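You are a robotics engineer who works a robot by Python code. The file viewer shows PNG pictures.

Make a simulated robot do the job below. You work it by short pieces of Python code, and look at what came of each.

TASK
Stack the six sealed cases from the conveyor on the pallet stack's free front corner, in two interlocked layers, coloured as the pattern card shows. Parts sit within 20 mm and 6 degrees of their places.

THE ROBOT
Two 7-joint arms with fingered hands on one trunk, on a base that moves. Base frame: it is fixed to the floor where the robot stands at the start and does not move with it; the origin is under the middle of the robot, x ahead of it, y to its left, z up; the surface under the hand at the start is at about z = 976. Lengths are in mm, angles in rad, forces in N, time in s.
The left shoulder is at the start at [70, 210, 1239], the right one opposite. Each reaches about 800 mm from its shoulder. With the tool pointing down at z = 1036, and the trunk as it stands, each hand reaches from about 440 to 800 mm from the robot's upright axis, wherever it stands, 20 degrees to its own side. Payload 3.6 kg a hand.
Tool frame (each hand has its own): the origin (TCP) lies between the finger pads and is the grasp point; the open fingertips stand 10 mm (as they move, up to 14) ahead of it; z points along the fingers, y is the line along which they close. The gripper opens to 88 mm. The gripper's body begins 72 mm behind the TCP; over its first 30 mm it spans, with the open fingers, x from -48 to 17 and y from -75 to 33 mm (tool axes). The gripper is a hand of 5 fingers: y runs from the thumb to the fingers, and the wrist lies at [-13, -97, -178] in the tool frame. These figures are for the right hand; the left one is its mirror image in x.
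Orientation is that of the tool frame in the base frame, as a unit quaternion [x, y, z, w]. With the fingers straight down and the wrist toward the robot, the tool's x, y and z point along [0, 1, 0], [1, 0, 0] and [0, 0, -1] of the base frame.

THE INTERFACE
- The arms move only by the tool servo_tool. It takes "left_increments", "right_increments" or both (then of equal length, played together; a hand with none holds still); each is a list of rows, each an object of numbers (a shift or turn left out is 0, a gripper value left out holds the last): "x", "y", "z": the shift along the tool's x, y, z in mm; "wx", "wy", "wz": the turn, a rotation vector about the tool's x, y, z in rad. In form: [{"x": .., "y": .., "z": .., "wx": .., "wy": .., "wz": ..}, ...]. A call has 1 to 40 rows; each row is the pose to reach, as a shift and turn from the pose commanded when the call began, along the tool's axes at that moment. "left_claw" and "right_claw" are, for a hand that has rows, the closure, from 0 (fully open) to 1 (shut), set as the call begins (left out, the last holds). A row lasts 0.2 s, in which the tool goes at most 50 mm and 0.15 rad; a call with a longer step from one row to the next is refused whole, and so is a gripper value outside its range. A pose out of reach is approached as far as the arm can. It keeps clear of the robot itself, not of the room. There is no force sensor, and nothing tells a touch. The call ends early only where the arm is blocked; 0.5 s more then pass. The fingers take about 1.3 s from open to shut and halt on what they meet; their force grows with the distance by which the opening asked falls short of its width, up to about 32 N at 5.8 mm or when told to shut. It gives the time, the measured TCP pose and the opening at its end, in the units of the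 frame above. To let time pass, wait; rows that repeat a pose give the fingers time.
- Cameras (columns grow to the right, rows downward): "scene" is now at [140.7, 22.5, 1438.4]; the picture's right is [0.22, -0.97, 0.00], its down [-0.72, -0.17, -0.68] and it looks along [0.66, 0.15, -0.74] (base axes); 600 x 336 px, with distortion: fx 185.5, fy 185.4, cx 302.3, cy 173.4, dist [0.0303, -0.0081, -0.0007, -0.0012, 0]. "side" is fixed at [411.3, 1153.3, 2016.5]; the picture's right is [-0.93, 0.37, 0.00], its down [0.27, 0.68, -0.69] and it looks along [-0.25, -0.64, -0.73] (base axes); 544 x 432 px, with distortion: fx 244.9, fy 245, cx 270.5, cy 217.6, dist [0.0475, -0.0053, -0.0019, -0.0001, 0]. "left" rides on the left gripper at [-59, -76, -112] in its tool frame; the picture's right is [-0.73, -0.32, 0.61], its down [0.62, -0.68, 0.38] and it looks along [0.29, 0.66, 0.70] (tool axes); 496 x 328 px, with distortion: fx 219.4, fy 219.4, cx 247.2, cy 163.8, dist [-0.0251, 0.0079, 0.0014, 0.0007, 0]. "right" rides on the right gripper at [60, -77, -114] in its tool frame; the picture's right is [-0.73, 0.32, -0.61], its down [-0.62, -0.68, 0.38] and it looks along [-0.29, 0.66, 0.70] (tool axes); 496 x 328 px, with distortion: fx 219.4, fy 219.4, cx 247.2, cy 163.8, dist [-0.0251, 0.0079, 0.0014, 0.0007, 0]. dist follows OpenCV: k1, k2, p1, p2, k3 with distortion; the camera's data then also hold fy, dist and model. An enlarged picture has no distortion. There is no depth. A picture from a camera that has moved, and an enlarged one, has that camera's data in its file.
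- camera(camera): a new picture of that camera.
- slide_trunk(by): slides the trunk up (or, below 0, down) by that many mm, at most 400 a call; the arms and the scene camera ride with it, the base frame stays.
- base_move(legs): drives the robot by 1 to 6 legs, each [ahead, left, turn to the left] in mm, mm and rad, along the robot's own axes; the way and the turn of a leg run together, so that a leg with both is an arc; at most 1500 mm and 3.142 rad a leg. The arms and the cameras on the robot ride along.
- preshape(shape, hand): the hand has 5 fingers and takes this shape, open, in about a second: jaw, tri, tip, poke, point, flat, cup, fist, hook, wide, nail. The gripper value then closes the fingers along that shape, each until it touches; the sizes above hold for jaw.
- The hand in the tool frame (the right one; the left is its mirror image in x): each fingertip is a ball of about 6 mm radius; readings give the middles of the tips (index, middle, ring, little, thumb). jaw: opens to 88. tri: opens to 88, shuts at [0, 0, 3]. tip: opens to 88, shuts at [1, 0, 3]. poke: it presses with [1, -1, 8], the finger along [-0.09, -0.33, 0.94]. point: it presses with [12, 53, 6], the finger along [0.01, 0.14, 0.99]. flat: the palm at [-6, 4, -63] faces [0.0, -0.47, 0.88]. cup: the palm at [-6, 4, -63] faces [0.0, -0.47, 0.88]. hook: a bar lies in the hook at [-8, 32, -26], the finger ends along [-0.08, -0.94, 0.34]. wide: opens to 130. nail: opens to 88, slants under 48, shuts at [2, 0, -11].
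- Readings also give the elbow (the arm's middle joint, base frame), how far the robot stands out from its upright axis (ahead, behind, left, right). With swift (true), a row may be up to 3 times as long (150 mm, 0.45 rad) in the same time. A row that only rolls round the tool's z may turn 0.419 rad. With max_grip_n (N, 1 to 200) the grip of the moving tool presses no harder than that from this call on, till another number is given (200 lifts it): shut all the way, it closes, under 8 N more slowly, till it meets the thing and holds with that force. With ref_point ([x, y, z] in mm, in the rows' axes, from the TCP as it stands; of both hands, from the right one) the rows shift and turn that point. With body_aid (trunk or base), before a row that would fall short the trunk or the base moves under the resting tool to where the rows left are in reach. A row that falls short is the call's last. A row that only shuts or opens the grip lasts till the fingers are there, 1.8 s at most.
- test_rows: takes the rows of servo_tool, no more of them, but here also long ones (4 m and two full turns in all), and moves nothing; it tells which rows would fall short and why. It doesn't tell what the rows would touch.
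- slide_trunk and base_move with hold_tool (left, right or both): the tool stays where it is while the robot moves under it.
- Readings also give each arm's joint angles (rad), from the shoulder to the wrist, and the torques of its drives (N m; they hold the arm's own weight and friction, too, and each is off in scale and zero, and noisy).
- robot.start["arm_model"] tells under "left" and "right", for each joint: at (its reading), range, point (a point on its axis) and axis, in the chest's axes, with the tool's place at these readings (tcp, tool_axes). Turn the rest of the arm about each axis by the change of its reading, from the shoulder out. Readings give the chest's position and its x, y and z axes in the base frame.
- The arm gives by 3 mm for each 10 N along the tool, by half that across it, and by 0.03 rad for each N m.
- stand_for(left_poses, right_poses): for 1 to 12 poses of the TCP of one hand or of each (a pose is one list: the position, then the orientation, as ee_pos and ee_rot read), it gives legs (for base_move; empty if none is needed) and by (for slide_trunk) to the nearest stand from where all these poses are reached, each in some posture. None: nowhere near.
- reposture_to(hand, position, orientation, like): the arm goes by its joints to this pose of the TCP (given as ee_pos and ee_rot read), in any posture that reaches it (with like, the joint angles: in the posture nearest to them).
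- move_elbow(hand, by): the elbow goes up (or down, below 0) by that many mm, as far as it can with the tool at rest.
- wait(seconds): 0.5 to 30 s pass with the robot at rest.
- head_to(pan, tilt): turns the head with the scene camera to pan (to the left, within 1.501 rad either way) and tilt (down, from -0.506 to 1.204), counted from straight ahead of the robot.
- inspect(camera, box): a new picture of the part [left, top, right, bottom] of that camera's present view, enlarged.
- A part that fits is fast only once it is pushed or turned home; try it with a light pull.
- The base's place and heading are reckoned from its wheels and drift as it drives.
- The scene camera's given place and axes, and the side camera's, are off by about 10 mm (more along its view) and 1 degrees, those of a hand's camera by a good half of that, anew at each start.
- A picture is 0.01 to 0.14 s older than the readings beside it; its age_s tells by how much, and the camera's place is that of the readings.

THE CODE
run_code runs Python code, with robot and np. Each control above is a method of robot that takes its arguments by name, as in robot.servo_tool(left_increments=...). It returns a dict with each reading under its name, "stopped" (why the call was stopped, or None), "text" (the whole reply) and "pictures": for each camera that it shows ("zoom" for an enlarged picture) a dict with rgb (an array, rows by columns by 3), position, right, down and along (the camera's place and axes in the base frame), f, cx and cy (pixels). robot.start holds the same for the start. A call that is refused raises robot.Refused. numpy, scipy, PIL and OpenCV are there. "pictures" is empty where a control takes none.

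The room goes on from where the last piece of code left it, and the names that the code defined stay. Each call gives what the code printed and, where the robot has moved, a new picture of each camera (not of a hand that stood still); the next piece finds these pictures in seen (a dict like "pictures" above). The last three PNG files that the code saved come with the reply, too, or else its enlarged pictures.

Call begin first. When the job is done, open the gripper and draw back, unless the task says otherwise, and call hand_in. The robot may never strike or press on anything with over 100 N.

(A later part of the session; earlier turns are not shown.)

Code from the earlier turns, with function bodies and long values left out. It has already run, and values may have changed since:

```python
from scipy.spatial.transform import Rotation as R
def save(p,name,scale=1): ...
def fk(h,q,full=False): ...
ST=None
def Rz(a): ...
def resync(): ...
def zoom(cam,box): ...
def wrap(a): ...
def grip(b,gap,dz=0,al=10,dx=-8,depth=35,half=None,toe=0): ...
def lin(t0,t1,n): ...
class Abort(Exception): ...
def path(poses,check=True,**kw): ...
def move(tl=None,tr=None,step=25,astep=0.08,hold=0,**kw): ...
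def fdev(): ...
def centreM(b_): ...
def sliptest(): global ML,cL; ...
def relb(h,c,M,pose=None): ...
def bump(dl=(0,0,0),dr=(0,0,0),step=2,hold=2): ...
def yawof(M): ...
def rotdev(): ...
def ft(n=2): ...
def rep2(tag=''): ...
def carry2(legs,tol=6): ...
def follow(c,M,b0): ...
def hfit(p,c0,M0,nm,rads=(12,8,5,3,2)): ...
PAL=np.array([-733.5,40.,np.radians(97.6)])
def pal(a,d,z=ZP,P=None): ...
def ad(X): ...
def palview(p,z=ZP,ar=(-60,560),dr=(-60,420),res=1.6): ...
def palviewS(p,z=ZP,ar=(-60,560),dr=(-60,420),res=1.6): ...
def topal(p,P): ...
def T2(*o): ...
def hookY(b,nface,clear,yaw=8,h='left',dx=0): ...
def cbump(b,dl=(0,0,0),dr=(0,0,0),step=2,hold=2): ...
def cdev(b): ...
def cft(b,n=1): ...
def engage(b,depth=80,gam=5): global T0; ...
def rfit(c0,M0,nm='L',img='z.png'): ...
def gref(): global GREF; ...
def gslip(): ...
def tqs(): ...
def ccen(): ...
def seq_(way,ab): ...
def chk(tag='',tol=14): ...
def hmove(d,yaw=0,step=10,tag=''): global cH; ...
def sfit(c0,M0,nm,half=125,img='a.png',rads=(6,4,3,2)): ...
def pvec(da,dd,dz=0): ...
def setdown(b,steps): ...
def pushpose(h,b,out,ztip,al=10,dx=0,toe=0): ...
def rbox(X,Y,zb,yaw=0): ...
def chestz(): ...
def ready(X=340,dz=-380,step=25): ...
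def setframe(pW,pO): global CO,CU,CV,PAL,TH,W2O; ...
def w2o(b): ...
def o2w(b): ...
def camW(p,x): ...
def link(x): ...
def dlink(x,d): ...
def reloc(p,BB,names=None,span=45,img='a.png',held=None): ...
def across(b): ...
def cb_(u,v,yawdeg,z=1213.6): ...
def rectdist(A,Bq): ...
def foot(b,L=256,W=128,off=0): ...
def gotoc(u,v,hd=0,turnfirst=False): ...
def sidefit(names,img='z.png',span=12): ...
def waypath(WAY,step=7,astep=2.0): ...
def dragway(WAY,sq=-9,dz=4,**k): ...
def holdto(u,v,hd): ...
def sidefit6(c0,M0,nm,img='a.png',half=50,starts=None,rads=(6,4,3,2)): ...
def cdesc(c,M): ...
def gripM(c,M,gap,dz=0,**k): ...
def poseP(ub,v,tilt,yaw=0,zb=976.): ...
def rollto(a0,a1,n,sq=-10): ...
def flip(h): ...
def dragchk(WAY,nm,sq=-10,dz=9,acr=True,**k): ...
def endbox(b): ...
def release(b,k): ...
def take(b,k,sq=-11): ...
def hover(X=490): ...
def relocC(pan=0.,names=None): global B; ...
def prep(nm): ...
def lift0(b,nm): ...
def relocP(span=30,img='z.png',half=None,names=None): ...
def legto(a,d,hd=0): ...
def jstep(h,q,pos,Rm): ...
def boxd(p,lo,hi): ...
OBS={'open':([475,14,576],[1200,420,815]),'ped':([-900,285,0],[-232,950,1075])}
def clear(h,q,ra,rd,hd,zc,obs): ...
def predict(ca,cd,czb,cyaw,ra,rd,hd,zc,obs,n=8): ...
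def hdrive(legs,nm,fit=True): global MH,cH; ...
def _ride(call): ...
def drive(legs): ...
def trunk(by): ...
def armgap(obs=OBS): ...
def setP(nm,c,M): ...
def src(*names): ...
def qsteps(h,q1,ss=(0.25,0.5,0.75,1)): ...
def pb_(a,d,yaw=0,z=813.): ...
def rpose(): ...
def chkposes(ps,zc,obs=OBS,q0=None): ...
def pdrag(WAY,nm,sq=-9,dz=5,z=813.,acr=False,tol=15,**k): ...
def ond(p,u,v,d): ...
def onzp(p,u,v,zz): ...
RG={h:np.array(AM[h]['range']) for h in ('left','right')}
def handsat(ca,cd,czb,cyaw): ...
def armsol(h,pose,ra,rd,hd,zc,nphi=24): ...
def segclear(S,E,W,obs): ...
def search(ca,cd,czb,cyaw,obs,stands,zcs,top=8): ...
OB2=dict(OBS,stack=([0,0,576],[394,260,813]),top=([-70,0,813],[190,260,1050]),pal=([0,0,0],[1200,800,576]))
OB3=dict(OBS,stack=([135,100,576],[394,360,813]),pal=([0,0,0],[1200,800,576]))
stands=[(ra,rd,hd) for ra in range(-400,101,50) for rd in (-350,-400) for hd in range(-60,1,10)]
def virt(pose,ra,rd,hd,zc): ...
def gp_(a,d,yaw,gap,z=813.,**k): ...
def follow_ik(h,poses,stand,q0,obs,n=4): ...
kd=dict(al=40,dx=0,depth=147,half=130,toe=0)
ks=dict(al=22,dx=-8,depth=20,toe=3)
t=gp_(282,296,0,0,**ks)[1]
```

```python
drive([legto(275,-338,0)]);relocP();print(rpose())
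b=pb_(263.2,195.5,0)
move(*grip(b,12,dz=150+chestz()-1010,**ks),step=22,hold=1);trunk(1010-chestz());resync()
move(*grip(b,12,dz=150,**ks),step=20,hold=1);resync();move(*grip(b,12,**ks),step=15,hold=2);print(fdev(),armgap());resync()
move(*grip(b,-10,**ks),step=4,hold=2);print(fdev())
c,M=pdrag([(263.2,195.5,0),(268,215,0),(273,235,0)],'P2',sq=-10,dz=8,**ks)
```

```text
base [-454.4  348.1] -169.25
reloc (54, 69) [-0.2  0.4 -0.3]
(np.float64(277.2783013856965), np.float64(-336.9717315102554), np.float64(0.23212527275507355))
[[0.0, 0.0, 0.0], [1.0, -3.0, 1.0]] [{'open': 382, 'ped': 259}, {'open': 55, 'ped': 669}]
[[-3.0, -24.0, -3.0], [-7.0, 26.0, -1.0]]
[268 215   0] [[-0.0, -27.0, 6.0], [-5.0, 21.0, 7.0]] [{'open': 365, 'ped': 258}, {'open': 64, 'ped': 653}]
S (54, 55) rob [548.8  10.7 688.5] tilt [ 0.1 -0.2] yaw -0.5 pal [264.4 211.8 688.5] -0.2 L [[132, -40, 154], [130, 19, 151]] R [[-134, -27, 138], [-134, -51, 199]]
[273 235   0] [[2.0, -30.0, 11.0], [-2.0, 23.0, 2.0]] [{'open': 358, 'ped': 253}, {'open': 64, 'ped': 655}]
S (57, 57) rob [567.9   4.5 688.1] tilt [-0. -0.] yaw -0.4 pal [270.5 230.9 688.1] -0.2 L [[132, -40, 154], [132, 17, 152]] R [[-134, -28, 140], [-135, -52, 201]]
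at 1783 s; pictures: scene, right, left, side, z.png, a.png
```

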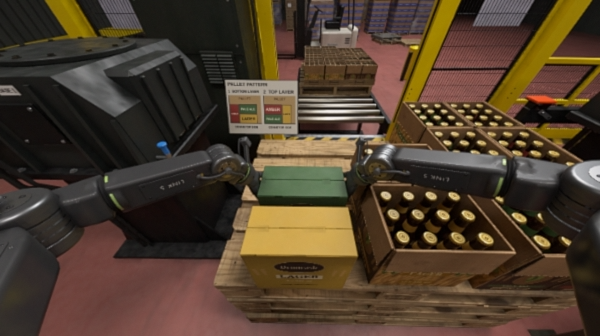

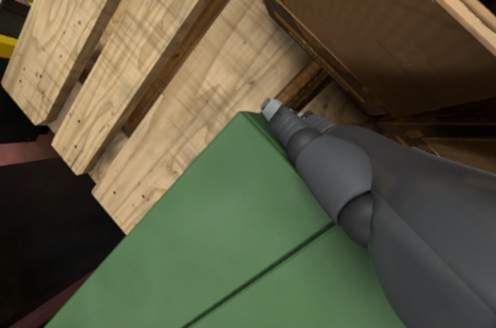

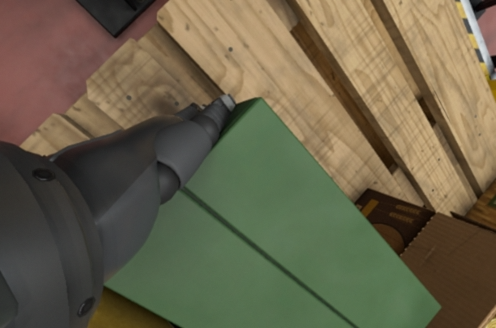

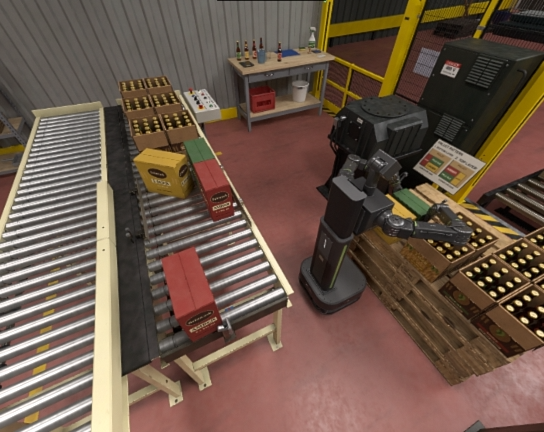

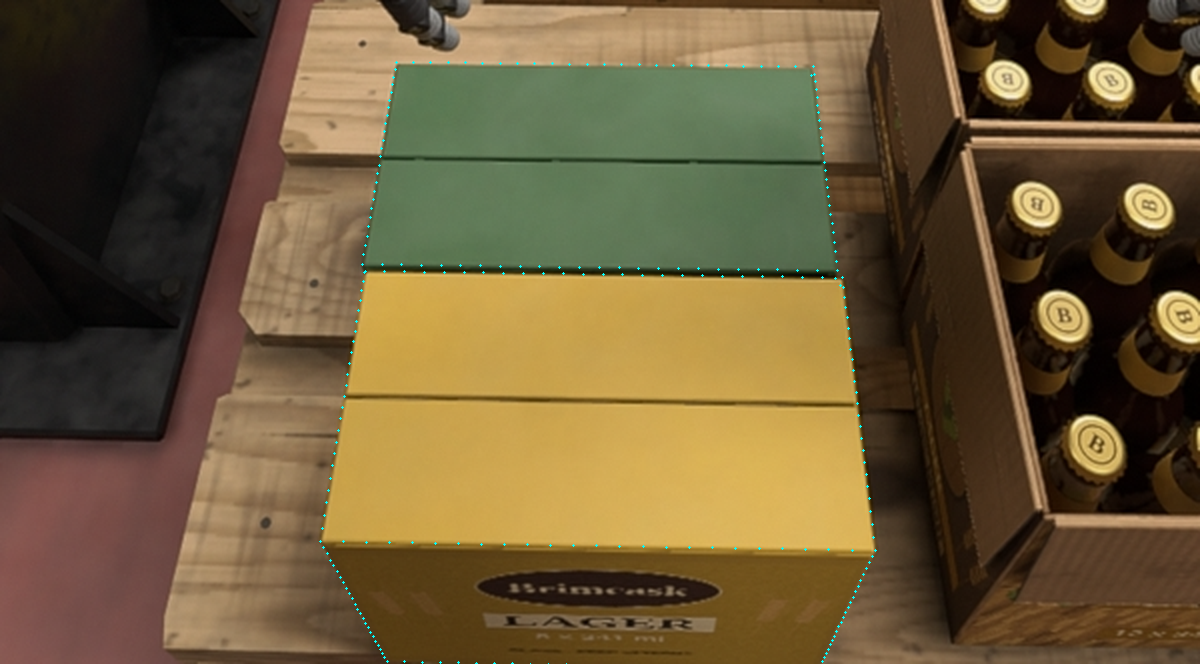

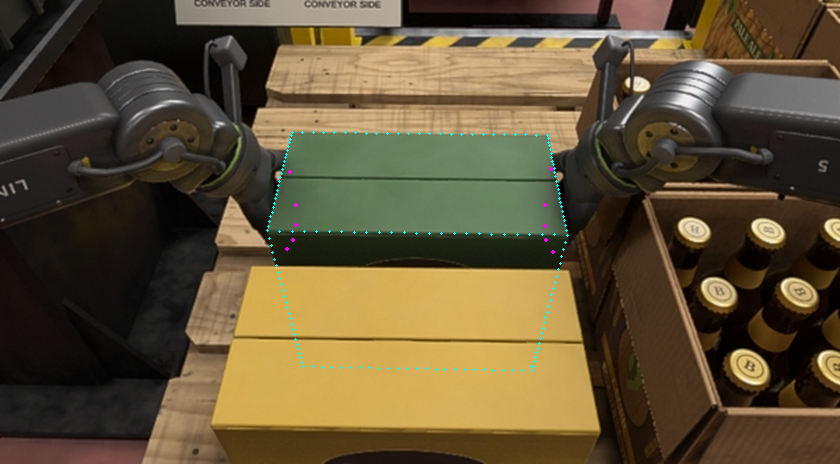

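```python
c,M=pdrag([(273,235,0),(272,215,0),(271,206,0),(270,196,0)],'P2',sq=-10,dz=8,**ks)
```

```text
[272 215   0] [[-7.0, -24.0, 2.0], [-15.0, 26.0, -5.0]] [{'open': 360, 'ped': 260}, {'open': 67, 'ped': 659}]
S (56, 56) rob [558.8   4.1 691. ] tilt [-3.8  0.2] yaw -0.5 pal [270.9 221.8 691. ] -0.2 L [[130, -37, 152], [129, 23, 153]] R [[-132, -30, 140], [-135, -50, 198]]
Traceback (most recent call last):
  File "code209", line 1, in <module>
    c,M=pdrag([(273,235,0),(272,215,0),(271,206,0),(270,196,0)],'P2',sq=-10,dz=8,**ks)
        ~~~~~^^^^^^^^^^^^^^^^^^^^^^^^^^^^^^^^^^^^^^^^^^^^^^^^^^^^^^^^^^^^^^^^^^^^^^^^^
  File "code194", line 6, in pdrag
    if np.linalg.norm((c-c0)[:2])>tol or M[2,2]<np.cos(0.06): raise Abort('case not following')
                                                              ^^^^^^^^^^^^^^^^^^^^^^^^^^^^^^^^^
Abort: case not following
at 1785 s; pictures: scene, right, left, side, a.png
```

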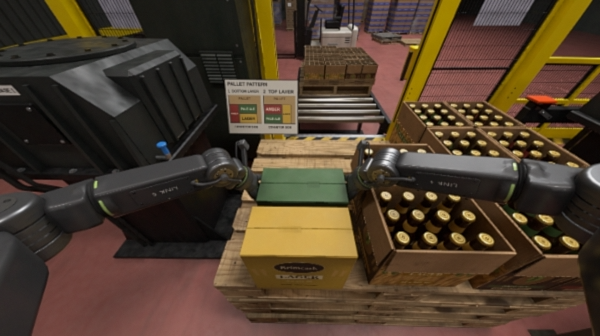

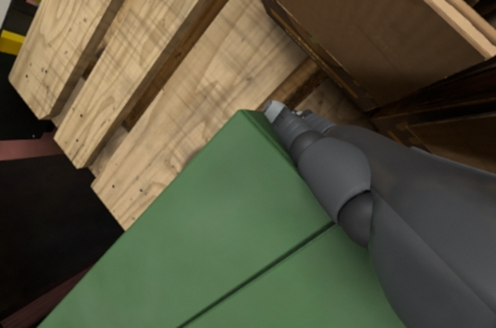

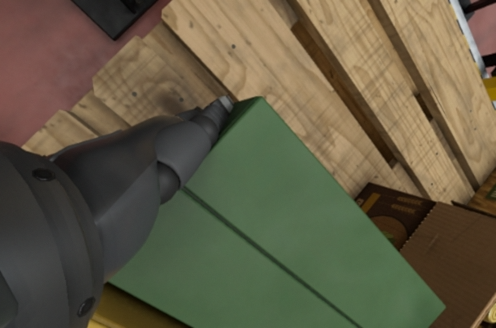

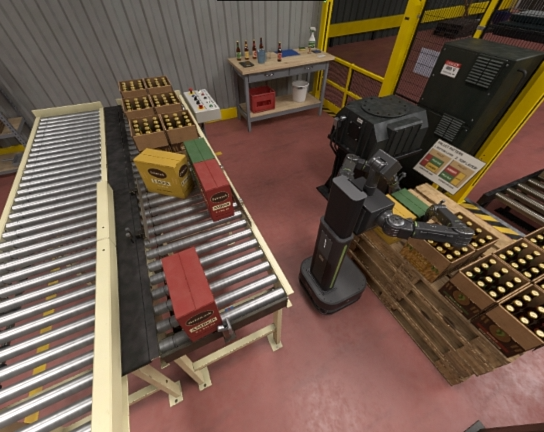

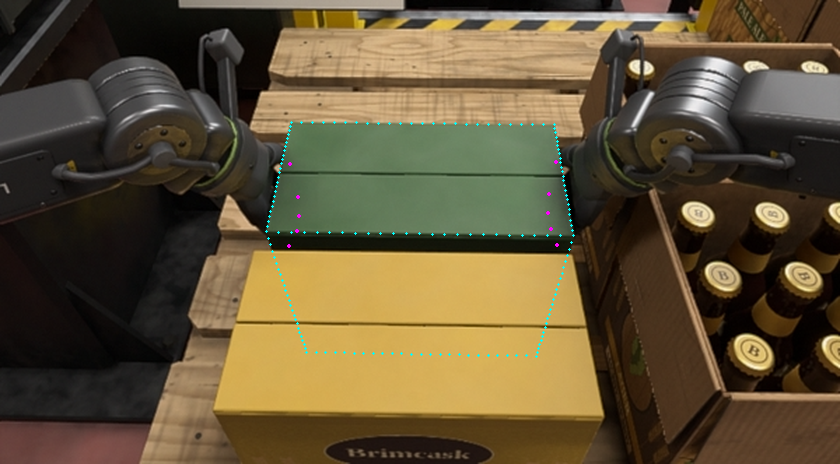

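```python
c,M=pdrag([(272,215,0),(271,230,0)],'P2',sq=-10,dz=8,**ks)
def zig(a0,d0,d1,amp,slope,nm,sq=-10,dz=8,yaw=0,z=813.,per=2,**k):
    n=int(np.ceil(abs(d1-d0)/(2*amp*slope)));s=-1;w=(a0,d0,yaw)
    for i in range(n):
        w1=(a0+s*amp,d0+(d1-d0)*(i+1)/n,yaw);ps=[grip(pb_(*x,z),sq,dz=dz,**k) for x in waypath([w,w1],6,1.6)];path(ps+ps[-1:]);w=w1;s=-s
        if i%per==per-1 or i==n-1:
            c0,M0=centreM(pb_(*w,z));print(np.round(w),fdev());c,M=sfit(c0-[0,0,4],M0,nm[0])
            if np.linalg.norm((c-c0)[:2])>16 or M[2,2]<np.cos(0.04): raise Abort('case not following')
    return c,M,w
c,M,w=zig(262,230,212,18,0.17,'P2',per=1,**ks)
```

```text
[271 230   0] [[-5.0, -24.0, 11.0], [-10.0, 31.0, 4.0]] [{'open': 360, 'ped': 254}, {'open': 65, 'ped': 655}]
S (56, 57) rob [566.9   4.7 688.8] tilt [ 0.2 -0.3] yaw -0.3 pal [270.3 229.9 688.8] -0.0 L [[131, -40, 152], [130, 18, 150]] R [[-135, -28, 140], [-137, -51, 199]]
[244. 224.   0.] [[-0.0, -18.0, -0.0], [-12.0, 37.0, 7.0]]
S (52, 57) rob [561.7  27.5 688.9] tilt [0.1 0.3] yaw 0.0 pal [247.4 224.6 688.9] 0.3 L [[132, -39, 157], [132, 21, 155]] R [[-133, -27, 137], [-135, -50, 199]]
[280. 218.   0.] [[-1.0, -38.0, 3.0], [-9.0, 17.0, 1.0]]
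S (57, 58) rob [555.7   2.2 688.8] tilt [ 0.1 -0.1] yaw -0.5 pal [274.1 218.7 688.8] -0.4 L [[131, -36, 156], [132, 22, 152]] R [[-135, -28, 140], [-137, -49, 201]]
[244. 212.   0.] [[-0.0, -11.0, -2.0], [-13.0, 43.0, -2.0]]
S (54, 56) rob [551.7  26.8 688.7] tilt [-1. -0.] yaw 0.3 pal [248.1 214.6 688.7] 0.5 L [[130, -39, 157], [131, 21, 155]] R [[-135, -26, 141], [-138, -50, 202]]
at 1792 s; pictures: scene, right, left, side, a.png
```

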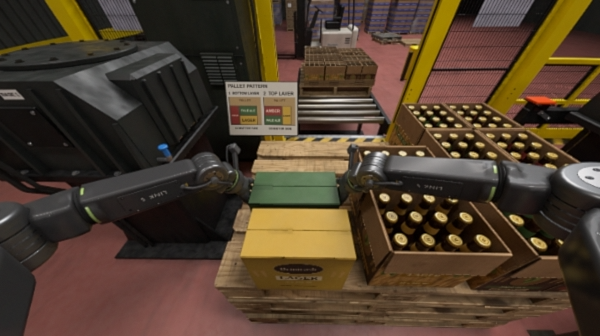

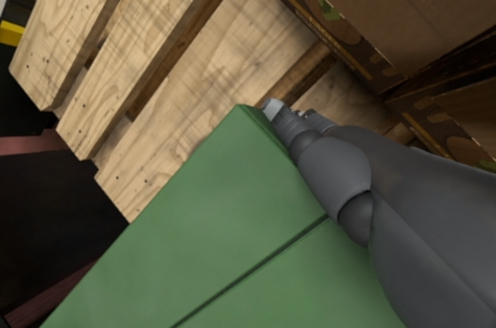

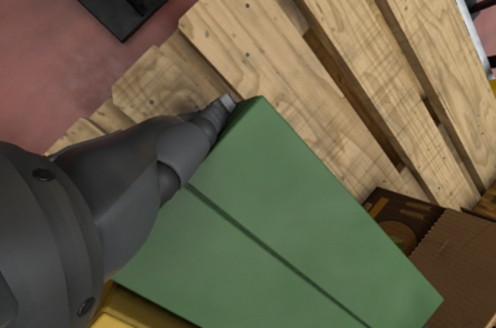

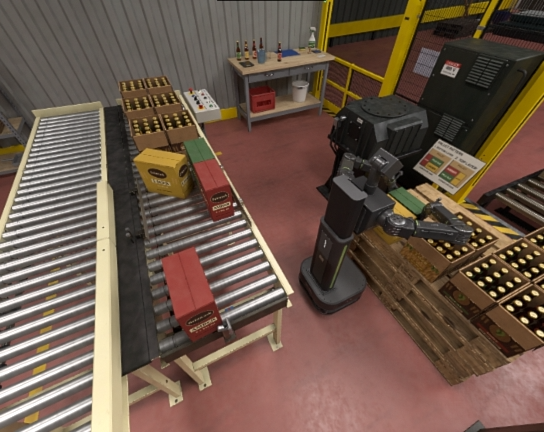

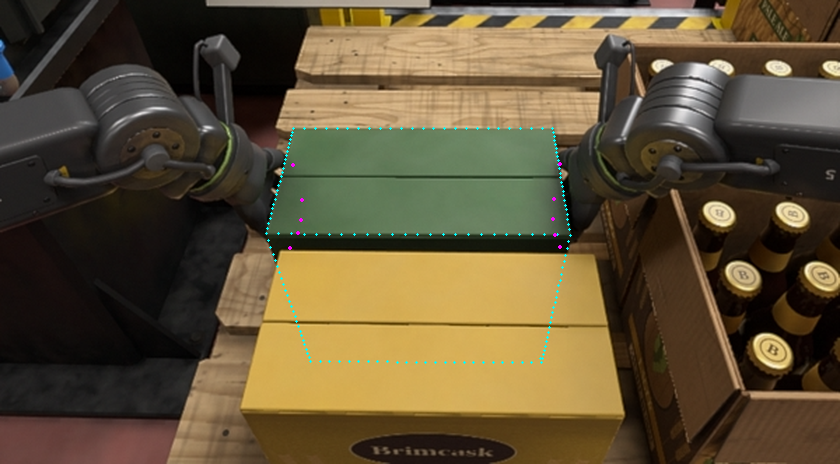

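```python
def twist(ps,b,tw,h0=150):
    ax=Rz(b[2])@[1,0,0];Rm=R.from_rotvec(ax*np.radians(tw)).as_matrix();c=np.r_[b[:2],b[3]-237+h0]
    return [(c+Rm@(p-c),Rm@M) for p,M in ps]
def zig(w,a0,d1,amp,slope,nm,sq=-9,dz=8,z=813.,per=2,tw=0,tw0=None,s=None,**k):
    d0=w[1];yaw=w[2];n=max(1,int(np.ceil(abs(d1-d0)/(2*amp*slope))));s=s or (1 if w[0]<=a0 else -1);tw0=tw if tw0 is None else tw0
    for i in range(n):
        w1=(a0+s*amp,d0+(d1-d0)*(i+1)/n,yaw);ws=waypath([w,w1],6,1.6)
        ps=[twist(grip(pb_(*x,z),sq,dz=dz,**k),pb_(*x,z),tw if i else tw0+(tw-tw0)*(j+1)/len(ws)) for j,x in enumerate(ws)];path(ps+ps[-1:]);w=w1;s=-s
        if i%per==per-1 or i==n-1:
            c0,M0=centreM(pb_(*w,z));print(np.round(w),fdev());c,M=sfit(c0-[0,0,4],M0,nm[0])
            if np.linalg.norm((c-c0)[:2])>16 or M[2,2]<np.cos(0.04): raise Abort('case not following')
    return c,M,w
b=pb_(244,212,0);print(ad(twist([(np.r_[b[:2],900],np.eye(3))],b,5)[0][0]))
c,M,w=zig((244,212,0),262,203,18,0.09,'P2',per=1,tw=4,tw0=0,**ks)
```

```text
[244.   227.17 899.34]
[280. 209.   0.] [[-12.0, -44.0, -1.0], [-12.0, 6.0, -0.0]]
S (55, 56) rob [551.2   4.6 688.5] tilt [0.3 0.1] yaw -0.6 pal [270.4 214.3 688.5] -0.4 L [[130, -37, 156], [130, 22, 156]] R [[-133, -26, 140], [-136, -51, 198]]
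[244. 206.   0.] [[-2.0, -9.0, -4.0], [-14.0, 51.0, -4.0]]
S (53, 56) rob [550.7  24.3 688.9] tilt [-0.9  0.1] yaw 0.1 pal [251.9 213.8 688.9] 0.2 L [[131, -32, 156], [136, 26, 156]] R [[-135, -22, 140], [-137, -48, 199]]
[280. 203.   0.] [[-11.0, -42.0, -9.0], [-6.0, 5.0, -3.0]]
S (56, 56) rob [547.7   5.2 689.5] tilt [-2.   0.2] yaw -0.7 pal [269.9 210.7 689.5] -0.4 L [[131, -35, 155], [130, 24, 159]] R [[-134, -20, 140], [-136, -49, 196]]
at 1798 s; pictures: scene, right, left, side, a.png
```

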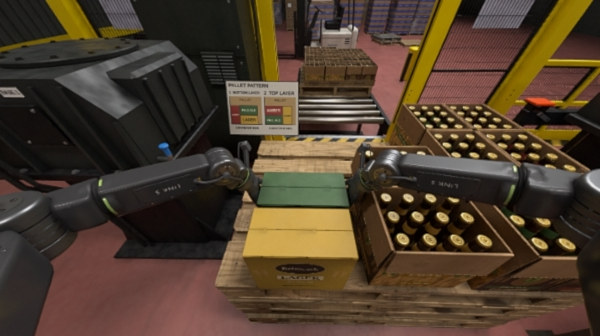

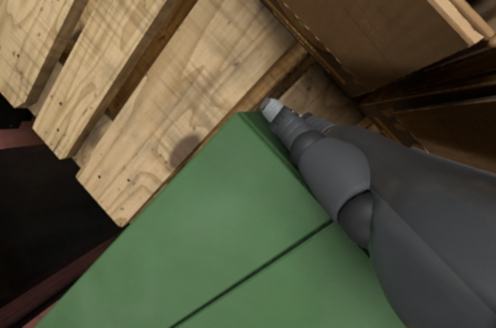

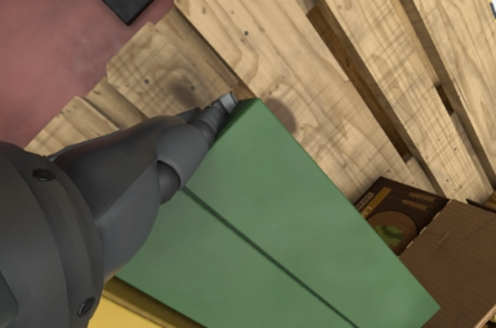

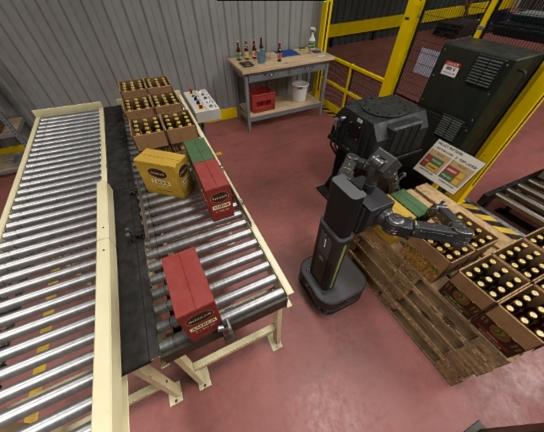

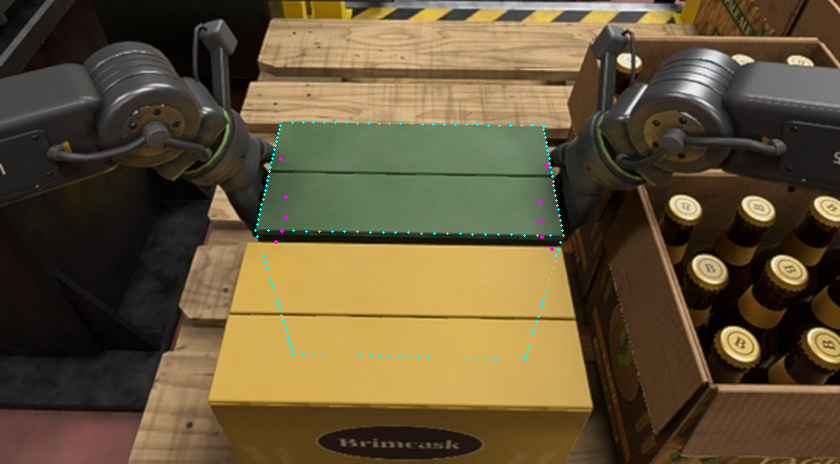

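```python
move(*grip(pb_(270,212,0),-7,dz=4,**ks),step=3,astep=0.02,hold=1)
b=pb_(270,215,0);move(*grip(b,6,**ks),step=4,hold=2);resync()
c,M=sfit(*centreM(pb_(270,215,0,809)),'P')
def rollpose(a,d,yaw,roll,z=813.,pivot=-1):
    """case rolled about the bottom edge of its right (pivot=-1) or left end"""
    b=pb_(a,d,yaw,z);M0=Rz(b[2]);c0=np.r_[b[:2],z-118.5];pv=c0+M0@[pivot*128,0,-118.5];Rr=R.from_rotvec(M0@[0,pivot*np.radians(roll),0]).as_matrix()
    return pv+Rr@(c0-pv),Rr@M0
def gripC(c,M,gap,dz=0,**k): return gripM(c,M@Rz(-np.pi/2),gap,dz,**k)
kr=dict(al=22,dx=-8,depth=20,toe=(0,5))
p_=ad(c);a0,d0=p_[0],p_[1]
g0=gripC(*rollpose(a0,d0,0,0),-9,**kr);g1=grip(pb_(a0,d0,0),-9,**kr);print([np.abs(x[0]-y[0]).max() for x,y in zip(g0,g1)],ad(rollpose(a0,d0,0,3)[0]))
move(*g0,step=3,hold=2);print(fdev())
for ro in (2,4):
    move(*gripC(*rollpose(a0,d0,0,ro),-9,dz=2,**kr),step=3,astep=0.01,hold=2);print(ro,fdev());c,M=sfit(c,M,'P')
```

```text
S (56, 57) rob [552.5   3.9 689.3] tilt [0.2 0. ] yaw 0.0 pal [271.1 215.6 689.3] 0.2 L [[135, -40, 147], [139, 19, 144]] R [[-134, -27, 132], [-140, -48, 192]]
[np.float64(0.0), np.float64(5.684341886080802e-14)] [277.49 215.62 701.04]
[[-1.0, -16.0, -4.0], [-5.0, 31.0, 4.0]]
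2 [[-1.0, -31.0, 11.0], [-1.0, 23.0, 9.0]]
S (56, 57) rob [552.1   3.  690.1] tilt [-0.1 -0.5] yaw 0.1 pal [272.  215.3 690.1] 0.4 L [[131, -41, 150], [133, 19, 148]] R [[-134, -25, 132], [-137, -46, 193]]
4 [[-2.0, -28.0, 7.0], [-5.0, 24.0, 10.0]]
S (54, 56) rob [553.7  -1.4 694. ] tilt [ 0.2 -2.3] yaw -0.3 pal [276.5 216.7 694. ] -0.0 L [[131, -39, 152], [132, 21, 150]] R [[-134, -25, 133], [-138, -47, 193]]
at 1810 s; pictures: scene, right, left, side, a.png
```

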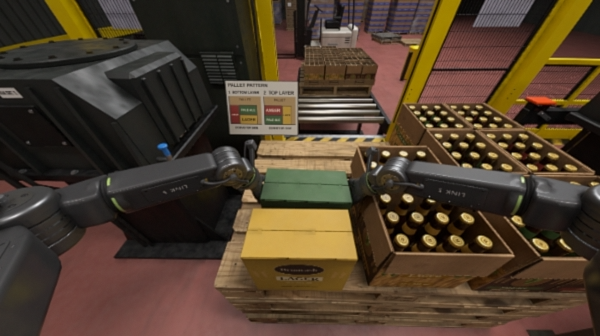

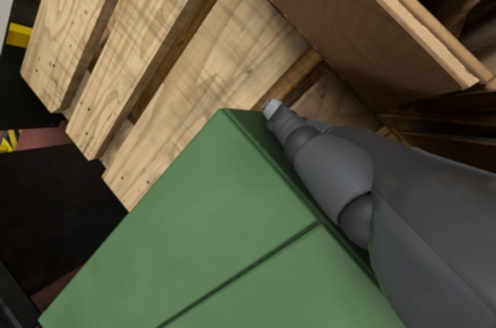

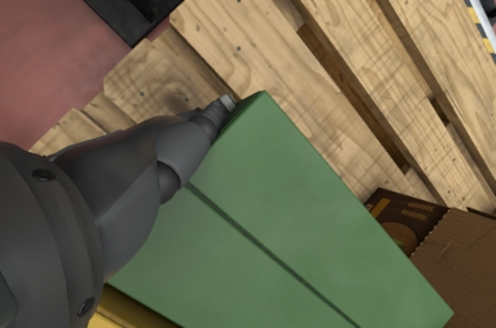

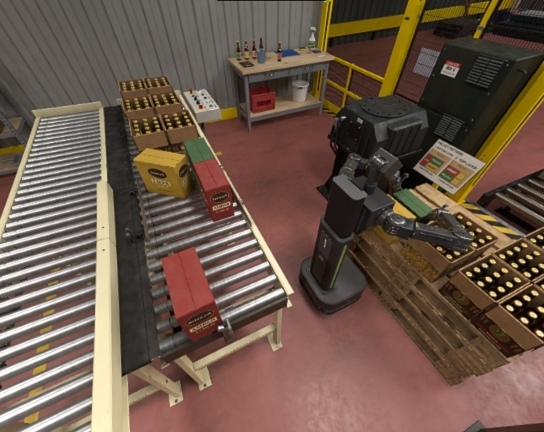

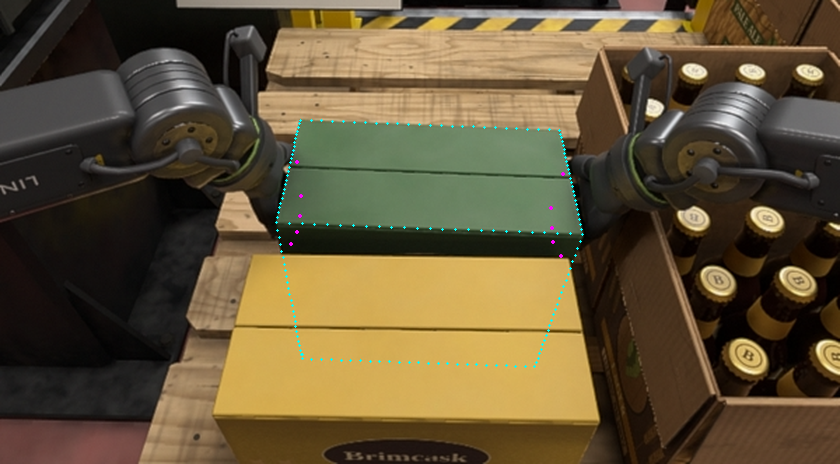

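```python
def swing(w,pivot,dy):
    a,d,y=w;u=np.array([-np.cos(np.radians(y)),-np.sin(np.radians(y))]);pv=np.array([a,d])+pivot*128*u
    y2=y+dy;u2=np.array([-np.cos(np.radians(y2)),-np.sin(np.radians(y2))]);return (*(pv-pivot*128*u2),y2)
def wmove(w0,w1,pivot,r0,r1,k,sq=-9,dz=2,z=813.,hold=1):
    n=int(max(abs(w1[2]-w0[2])/0.7,abs(r1-r0)/0.7,np.linalg.norm(np.subtract(w1,w0)[:2])/4,1));kk=dict(k,toe=(0,5) if pivot<0 else (5,0))
    ps=[gripC(*rollpose(*(np.array(w0)+(np.array(w1)-w0)*s),r0+(r1-r0)*s,z,pivot),sq,dz=dz,**kk) for s in np.arange(1,n+1)/n];path(ps+ps[-1:]*hold)
def wlook(w,nm,z=813.):
    c,M=sfit(*centreM(pb_(*w,z-4)),nm[0]);return c,M,(*ad(c)[:2],np.degrees(wrap(np.arctan2(M[1,0],M[0,0])-PAL[2]-np.pi)))
w=(a0,d0,0);w1=swing(w,-1,4.2)
wmove(w,w1,-1,4,4,kr);print(fdev());wlook(w1,'P')
wmove(w1,w1,-1,4,0,kr);print(fdev());c,M,wm=wlook(w1,'P');w=w1
```

```text
[[0.0, -33.0, 2.0], [-5.0, 23.0, 7.0]]
S (50, 56) rob [545.   -1.1 694.3] tilt [ 0.3 -2.4] yaw 3.7 pal [276.2 208.  694.3] 4.0 L [[136, -38, 152], [134, 22, 151]] R [[-134, -24, 133], [-137, -46, 194]]
[[-1.0, -17.0, -4.0], [-7.0, 31.0, 5.0]]
S (52, 57) rob [543.3   5.5 689.3] tilt [ 0.2 -0.4] yaw 4.5 pal [269.7 206.2 689.3] 4.8 L [[134, -41, 149], [132, 20, 146]] R [[-135, -25, 134], [-136, -48, 194]]
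at 1814 s; pictures: scene, right, left, side, a.png
```

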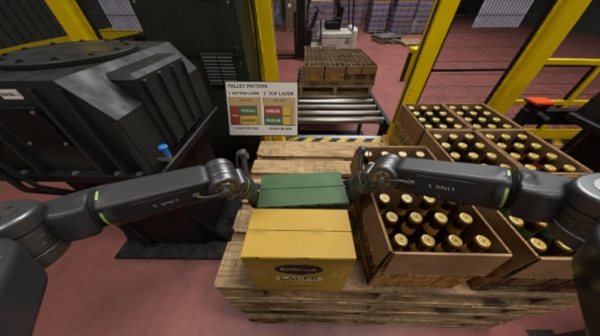

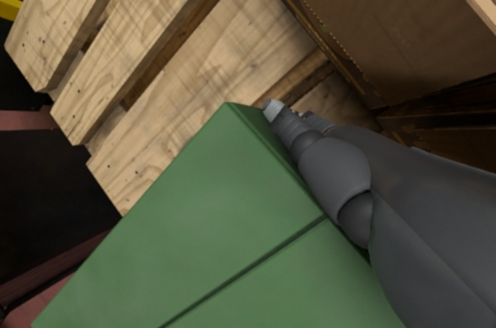

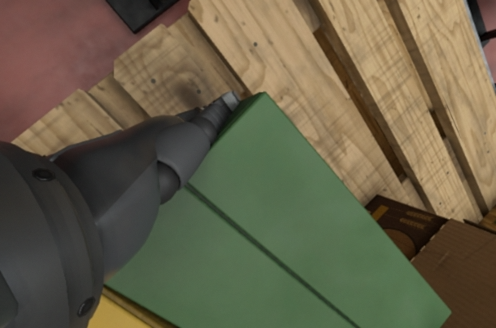

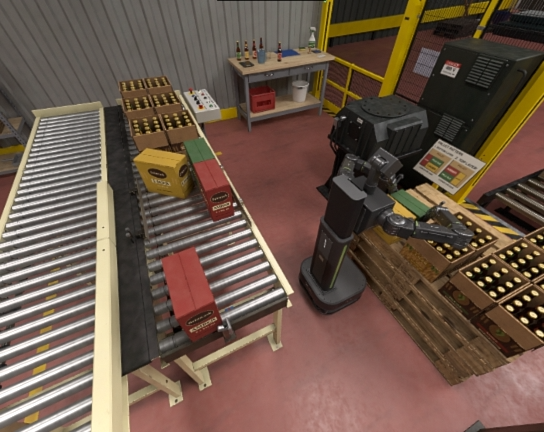

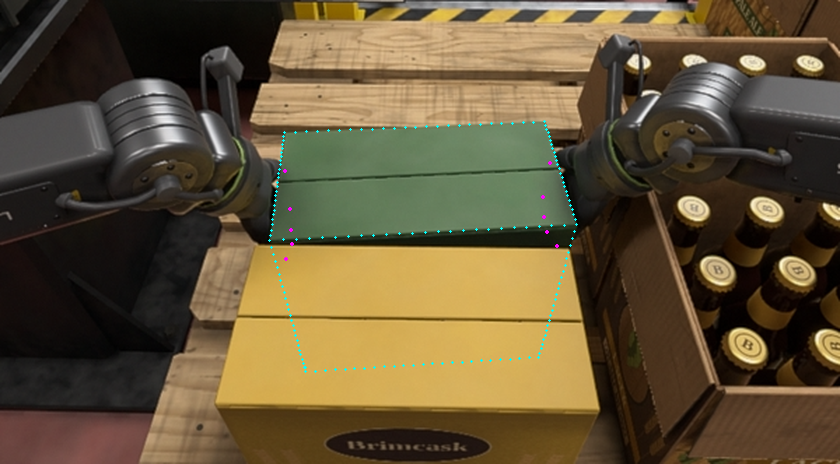

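```python
def wstep(w,pivot,dy,nm,k,ro=4,z=813.,look=True,sq=-9):
    w1=swing(w,pivot,dy)
    wmove(w,w,pivot,0,0,k,z=z,sq=sq,hold=0);wmove(w,w,pivot,0,ro,k,z=z,sq=sq);wmove(w,w1,pivot,ro,ro,k,z=z,sq=sq);f=fdev();wmove(w1,w1,pivot,ro,0,k,z=z,sq=sq);print('cmd',np.round(w1,1),f,armgap()[1]['open'])
    if look:
        c,M,wm=wlook(w1,nm,z)
        if np.linalg.norm(np.subtract(wm,w1)[:2])>9 or M[2,2]<np.cos(0.04): raise Abort('case not following')
    return w1
w=wstep(w,1,-4.2,'P',kr)
```

```text
cmd [271.8 196.9   0. ] [[-1.0, -22.0, 6.0], [0.0, 26.0, 5.0]] 62
S (54, 55) rob [536.7   7.3 689. ] tilt [-2.6 -0. ] yaw -0.1 pal [267.7 199.8 689. ] 0.1 L [[131, -38, 150], [132, 22, 149]] R [[-135, -22, 134], [-137, -46, 193]]
Traceback (most recent call last):
  File "code214", line 8, in <module>
    w=wstep(w,1,-4.2,'P',kr)
  File "code214", line 6, in wstep
    if np.linalg.norm(np.subtract(wm,w1)[:2])>9 or M[2,2]<np.cos(0.04): raise Abort('case not following')
                                                                        ^^^^^^^^^^^^^^^^^^^^^^^^^^^^^^^^^
Abort: case not following
at 1821 s; pictures: scene, right, left, side, a.png
```

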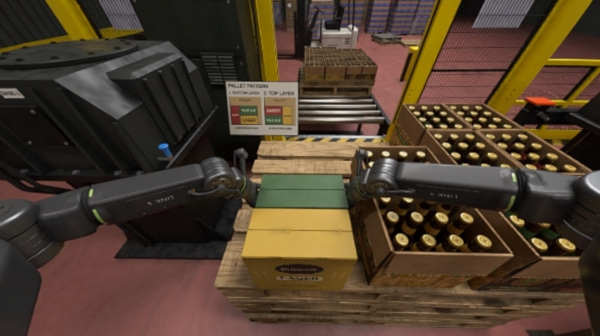

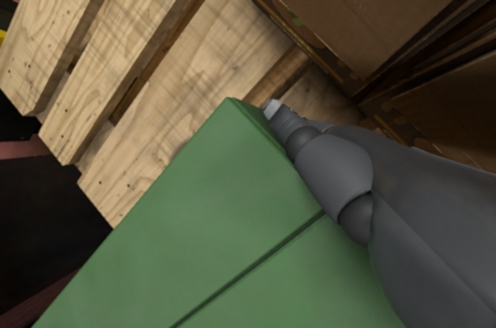

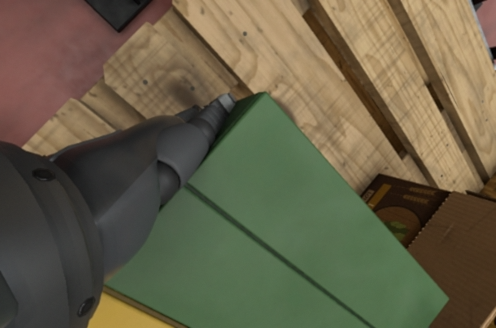

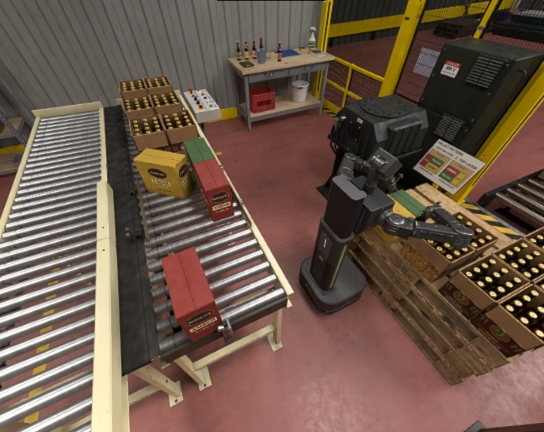

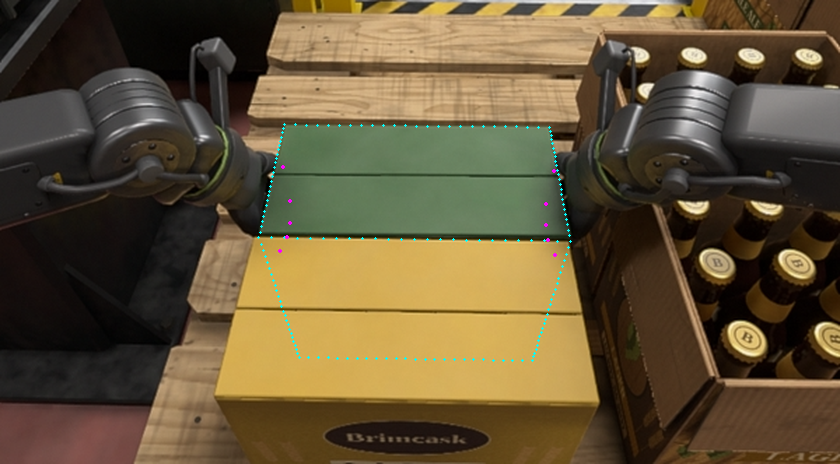

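```python
w=(270,201,0)
move(*grip(pb_(*w),-5,dz=1,al=22,dx=-8,depth=20,toe=3),step=3,astep=0.02,hold=1);print(fdev())
move(*grip(pb_(*w),7,al=22,dx=-8,depth=20,toe=3),step=3,hold=3);resync()
c,M,wm=wlook(w,'P')
z=zoom('scene',[230,160,380,250]);save(z,'z.png',2)
```

```text
[[4.0, -20.0, 0.0], [4.0, 10.0, -3.0]]
S (55, 56) rob [535.6   7.1 690.1] tilt [-2.5  0.1] yaw -0.1 pal [268.  198.7 690.1] 0.1 L [[134, -40, 146], [139, 18, 145]] R [[-135, -29, 131], [-141, -52, 189]]
at 1825 s; pictures: scene, right, left, side, a.png, z.png
```

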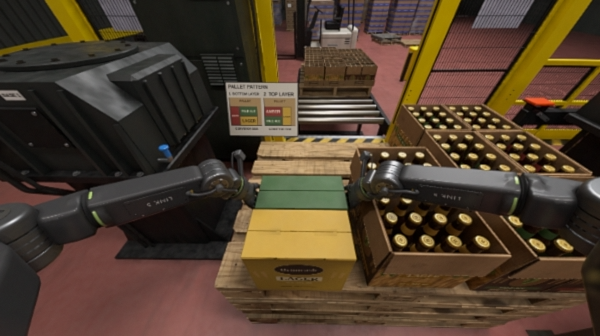

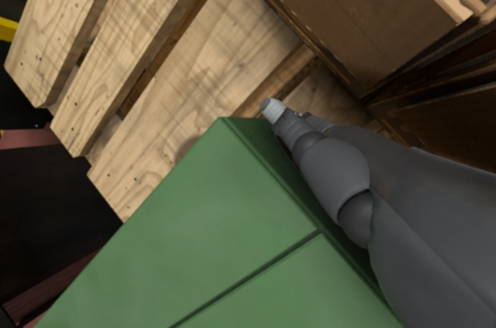

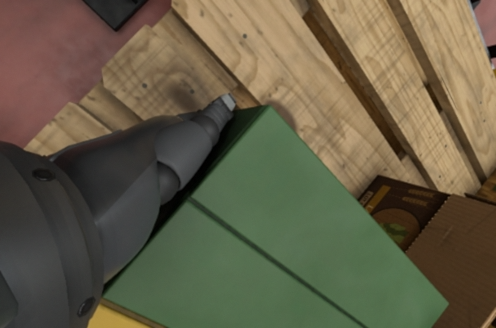

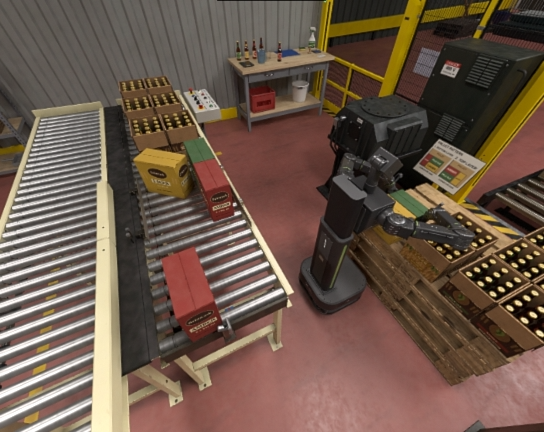

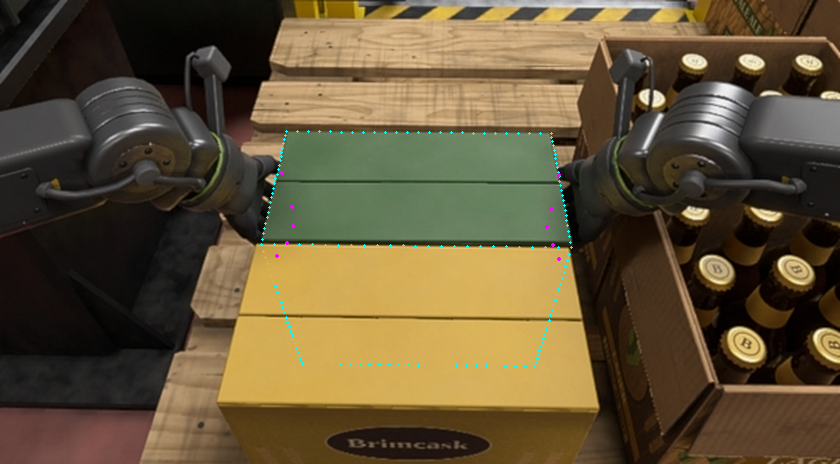

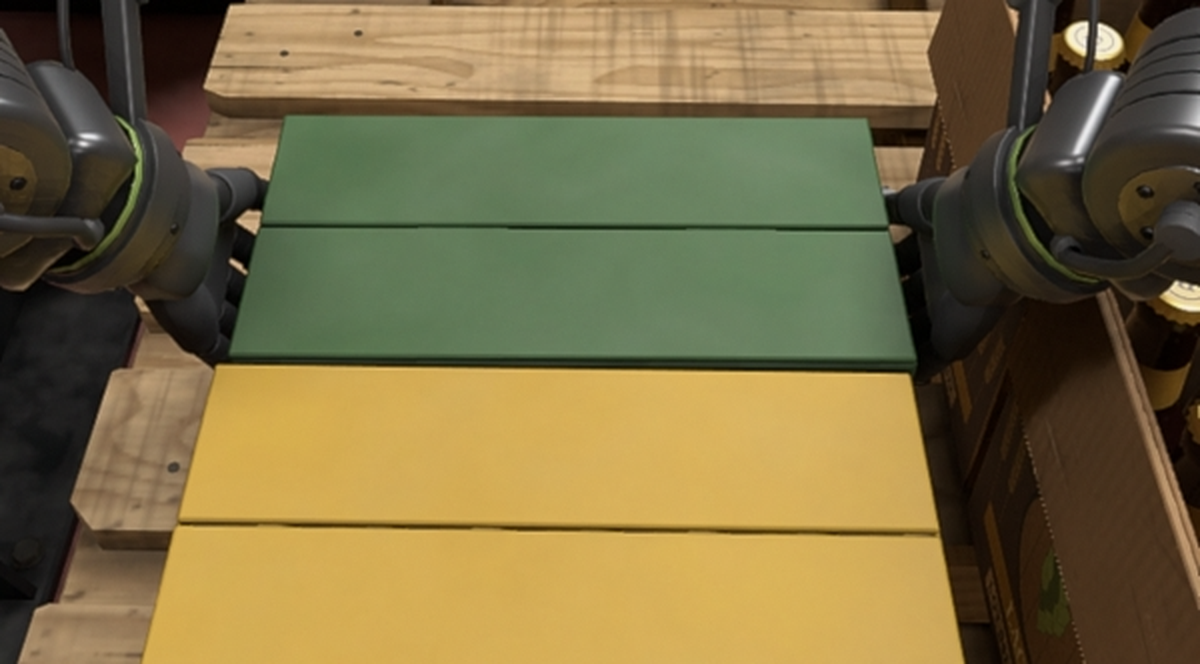

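```python
w=(268,197,0)
move(*grip(pb_(*w),-9,al=22,dx=-8,depth=20,toe=(5,0)),step=3,hold=2);print(fdev())
w=wstep(w,1,6.1,'P',kr)
w=wstep(w,-1,-12.2,'P',kr)
w=wstep(w,1,12.2,'P',kr)
```

```text
[[-7.0, -25.0, 0.0], [-5.0, 20.0, -2.0]]
cmd [267.3 210.6   6.1] [[-6.0, -26.0, 9.0], [-5.0, 28.0, 11.0]] 60
S (54, 57) rob [546.9  12.8 688.8] tilt [ 0.1 -0.2] yaw 6.0 pal [262.1 209.8 688.8] 6.3 L [[130, -42, 148], [134, 17, 146]] R [[-137, -24, 135], [-137, -49, 197]]
cmd [267.3 237.8  -6.1] [[-5.0, -26.0, 11.0], [-6.0, 29.0, 9.0]] 61
S (55, 57) rob [575.9   9.4 688.3] tilt [ 0.2 -0.1] yaw -5.8 pal [265.7 238.9 688.3] -5.6 L [[129, -41, 152], [131, 18, 149]] R [[-137, -26, 136], [-139, -48, 196]]
cmd [267.3 265.    6.1] [[-9.0, -23.0, 4.0], [-5.0, 28.0, 7.0]] 60
S (55, 58) rob [601.5  12.3 689.2] tilt [ 0.2 -0.1] yaw 5.8 pal [262.4 264.4 689.2] 6.1 L [[129, -43, 150], [130, 17, 148]] R [[-136, -25, 136], [-138, -45, 195]]
at 1852 s; pictures: scene, right, left, side, a.png
```

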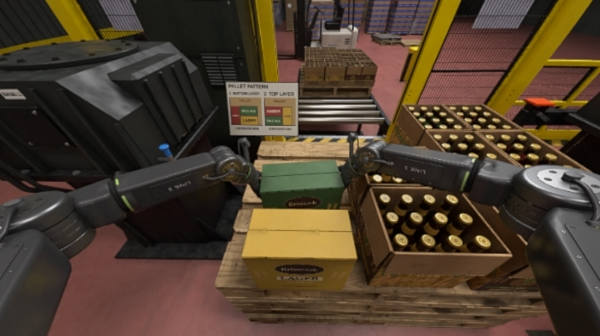

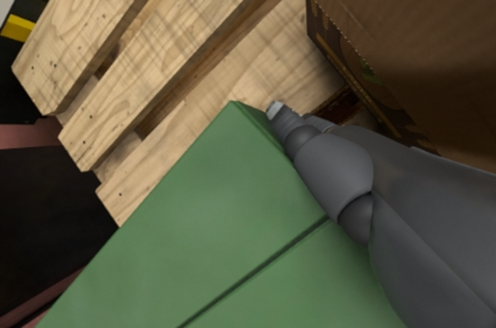

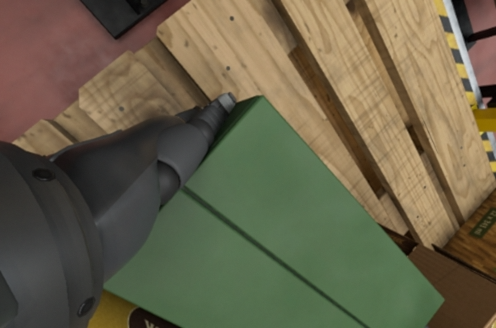

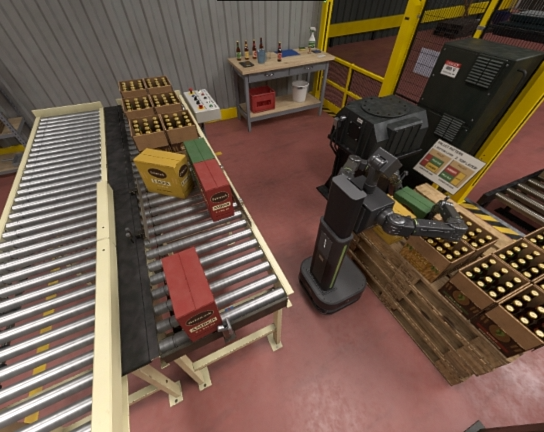

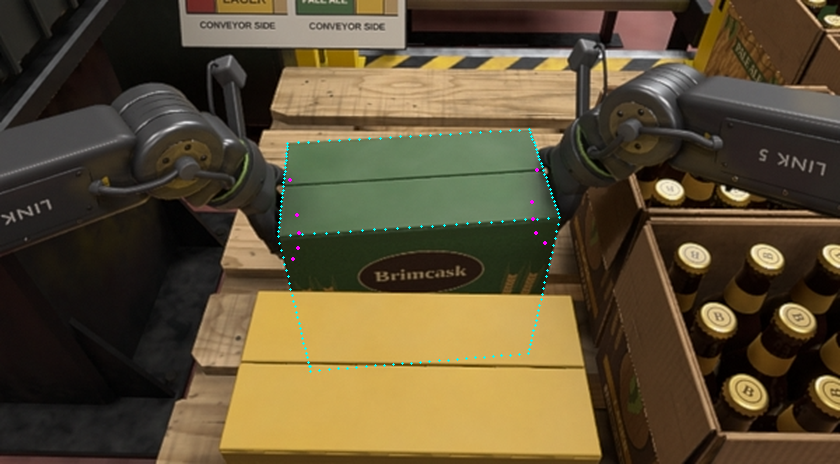

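```python
w=wstep(w,-1,-12.2,'P',kr)
w=wstep(w,1,6.1,'P',kr)
k3=dict(al=22,dx=-8,depth=20,toe=3)
move(*grip(pb_(*w),-8,dz=4,**k3),step=3,astep=0.02)
c,M=pdrag([w,(283,w[1],0)],'P2',sq=-8,dz=4,**k3)
def prel(w,k,z=813.,gap=7,up=150):
    b=pb_(*w,z);move(*grip(b,-3,dz=1,**k),step=3,astep=0.03);move(*grip(b,gap,**k),step=4,hold=1);resync();move(*grip(b,gap,dz=up,**k),step=18,hold=1);resync()
prel((ad(c)[0]+1,w[1],0),k3);c,M=sfit(c,M,'P');setP('P2',c,M)
```

```text
cmd [267.3 292.2  -6.1] [[-8.0, -27.0, 2.0], [-8.0, 27.0, 9.0]] 61
S (56, 61) rob [627.    3.4 689.6] tilt [0.2 0.2] yaw -5.4 pal [271.3 290.1 689.6] -5.2 L [[132, -47, 152], [135, 13, 148]] R [[-133, -26, 133], [-137, -47, 192]]
cmd [268.  305.8   0. ] [[-10.0, -24.0, 6.0], [0.0, 32.0, 14.0]] 62
S (60, 61) rob [641.5  13.2 688.8] tilt [0.1 0.1] yaw 0.5 pal [261.3 304.5 688.8] 0.7 L [[130, -45, 150], [133, 15, 147]] R [[-135, -27, 136], [-138, -47, 194]]
[283. 306.   0.] [[-6.0, -33.0, 5.0], [-2.0, 12.0, 4.0]] [{'open': 350, 'ped': 241}, {'open': 60, 'ped': 656}]
S (60, 63) rob [640.2  -3.8 689.1] tilt [ 0.2 -0. ] yaw -0.2 pal [278.5 303.2 689.1] 0.1 L [[130, -44, 151], [135, 16, 147]] R [[-134, -28, 135], [-136, -47, 194]]
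S (63, 65) rob [639.6  -3.7 689.7] tilt [ 0.3 -0. ] yaw -0.1 pal [278.4 302.6 689.7] 0.1 L [[136, -43, 296], [140, 16, 293]] R [[-138, -28, 282], [-142, -50, 342]]
at 1877 s; pictures: scene, right, left, side, a.png
```

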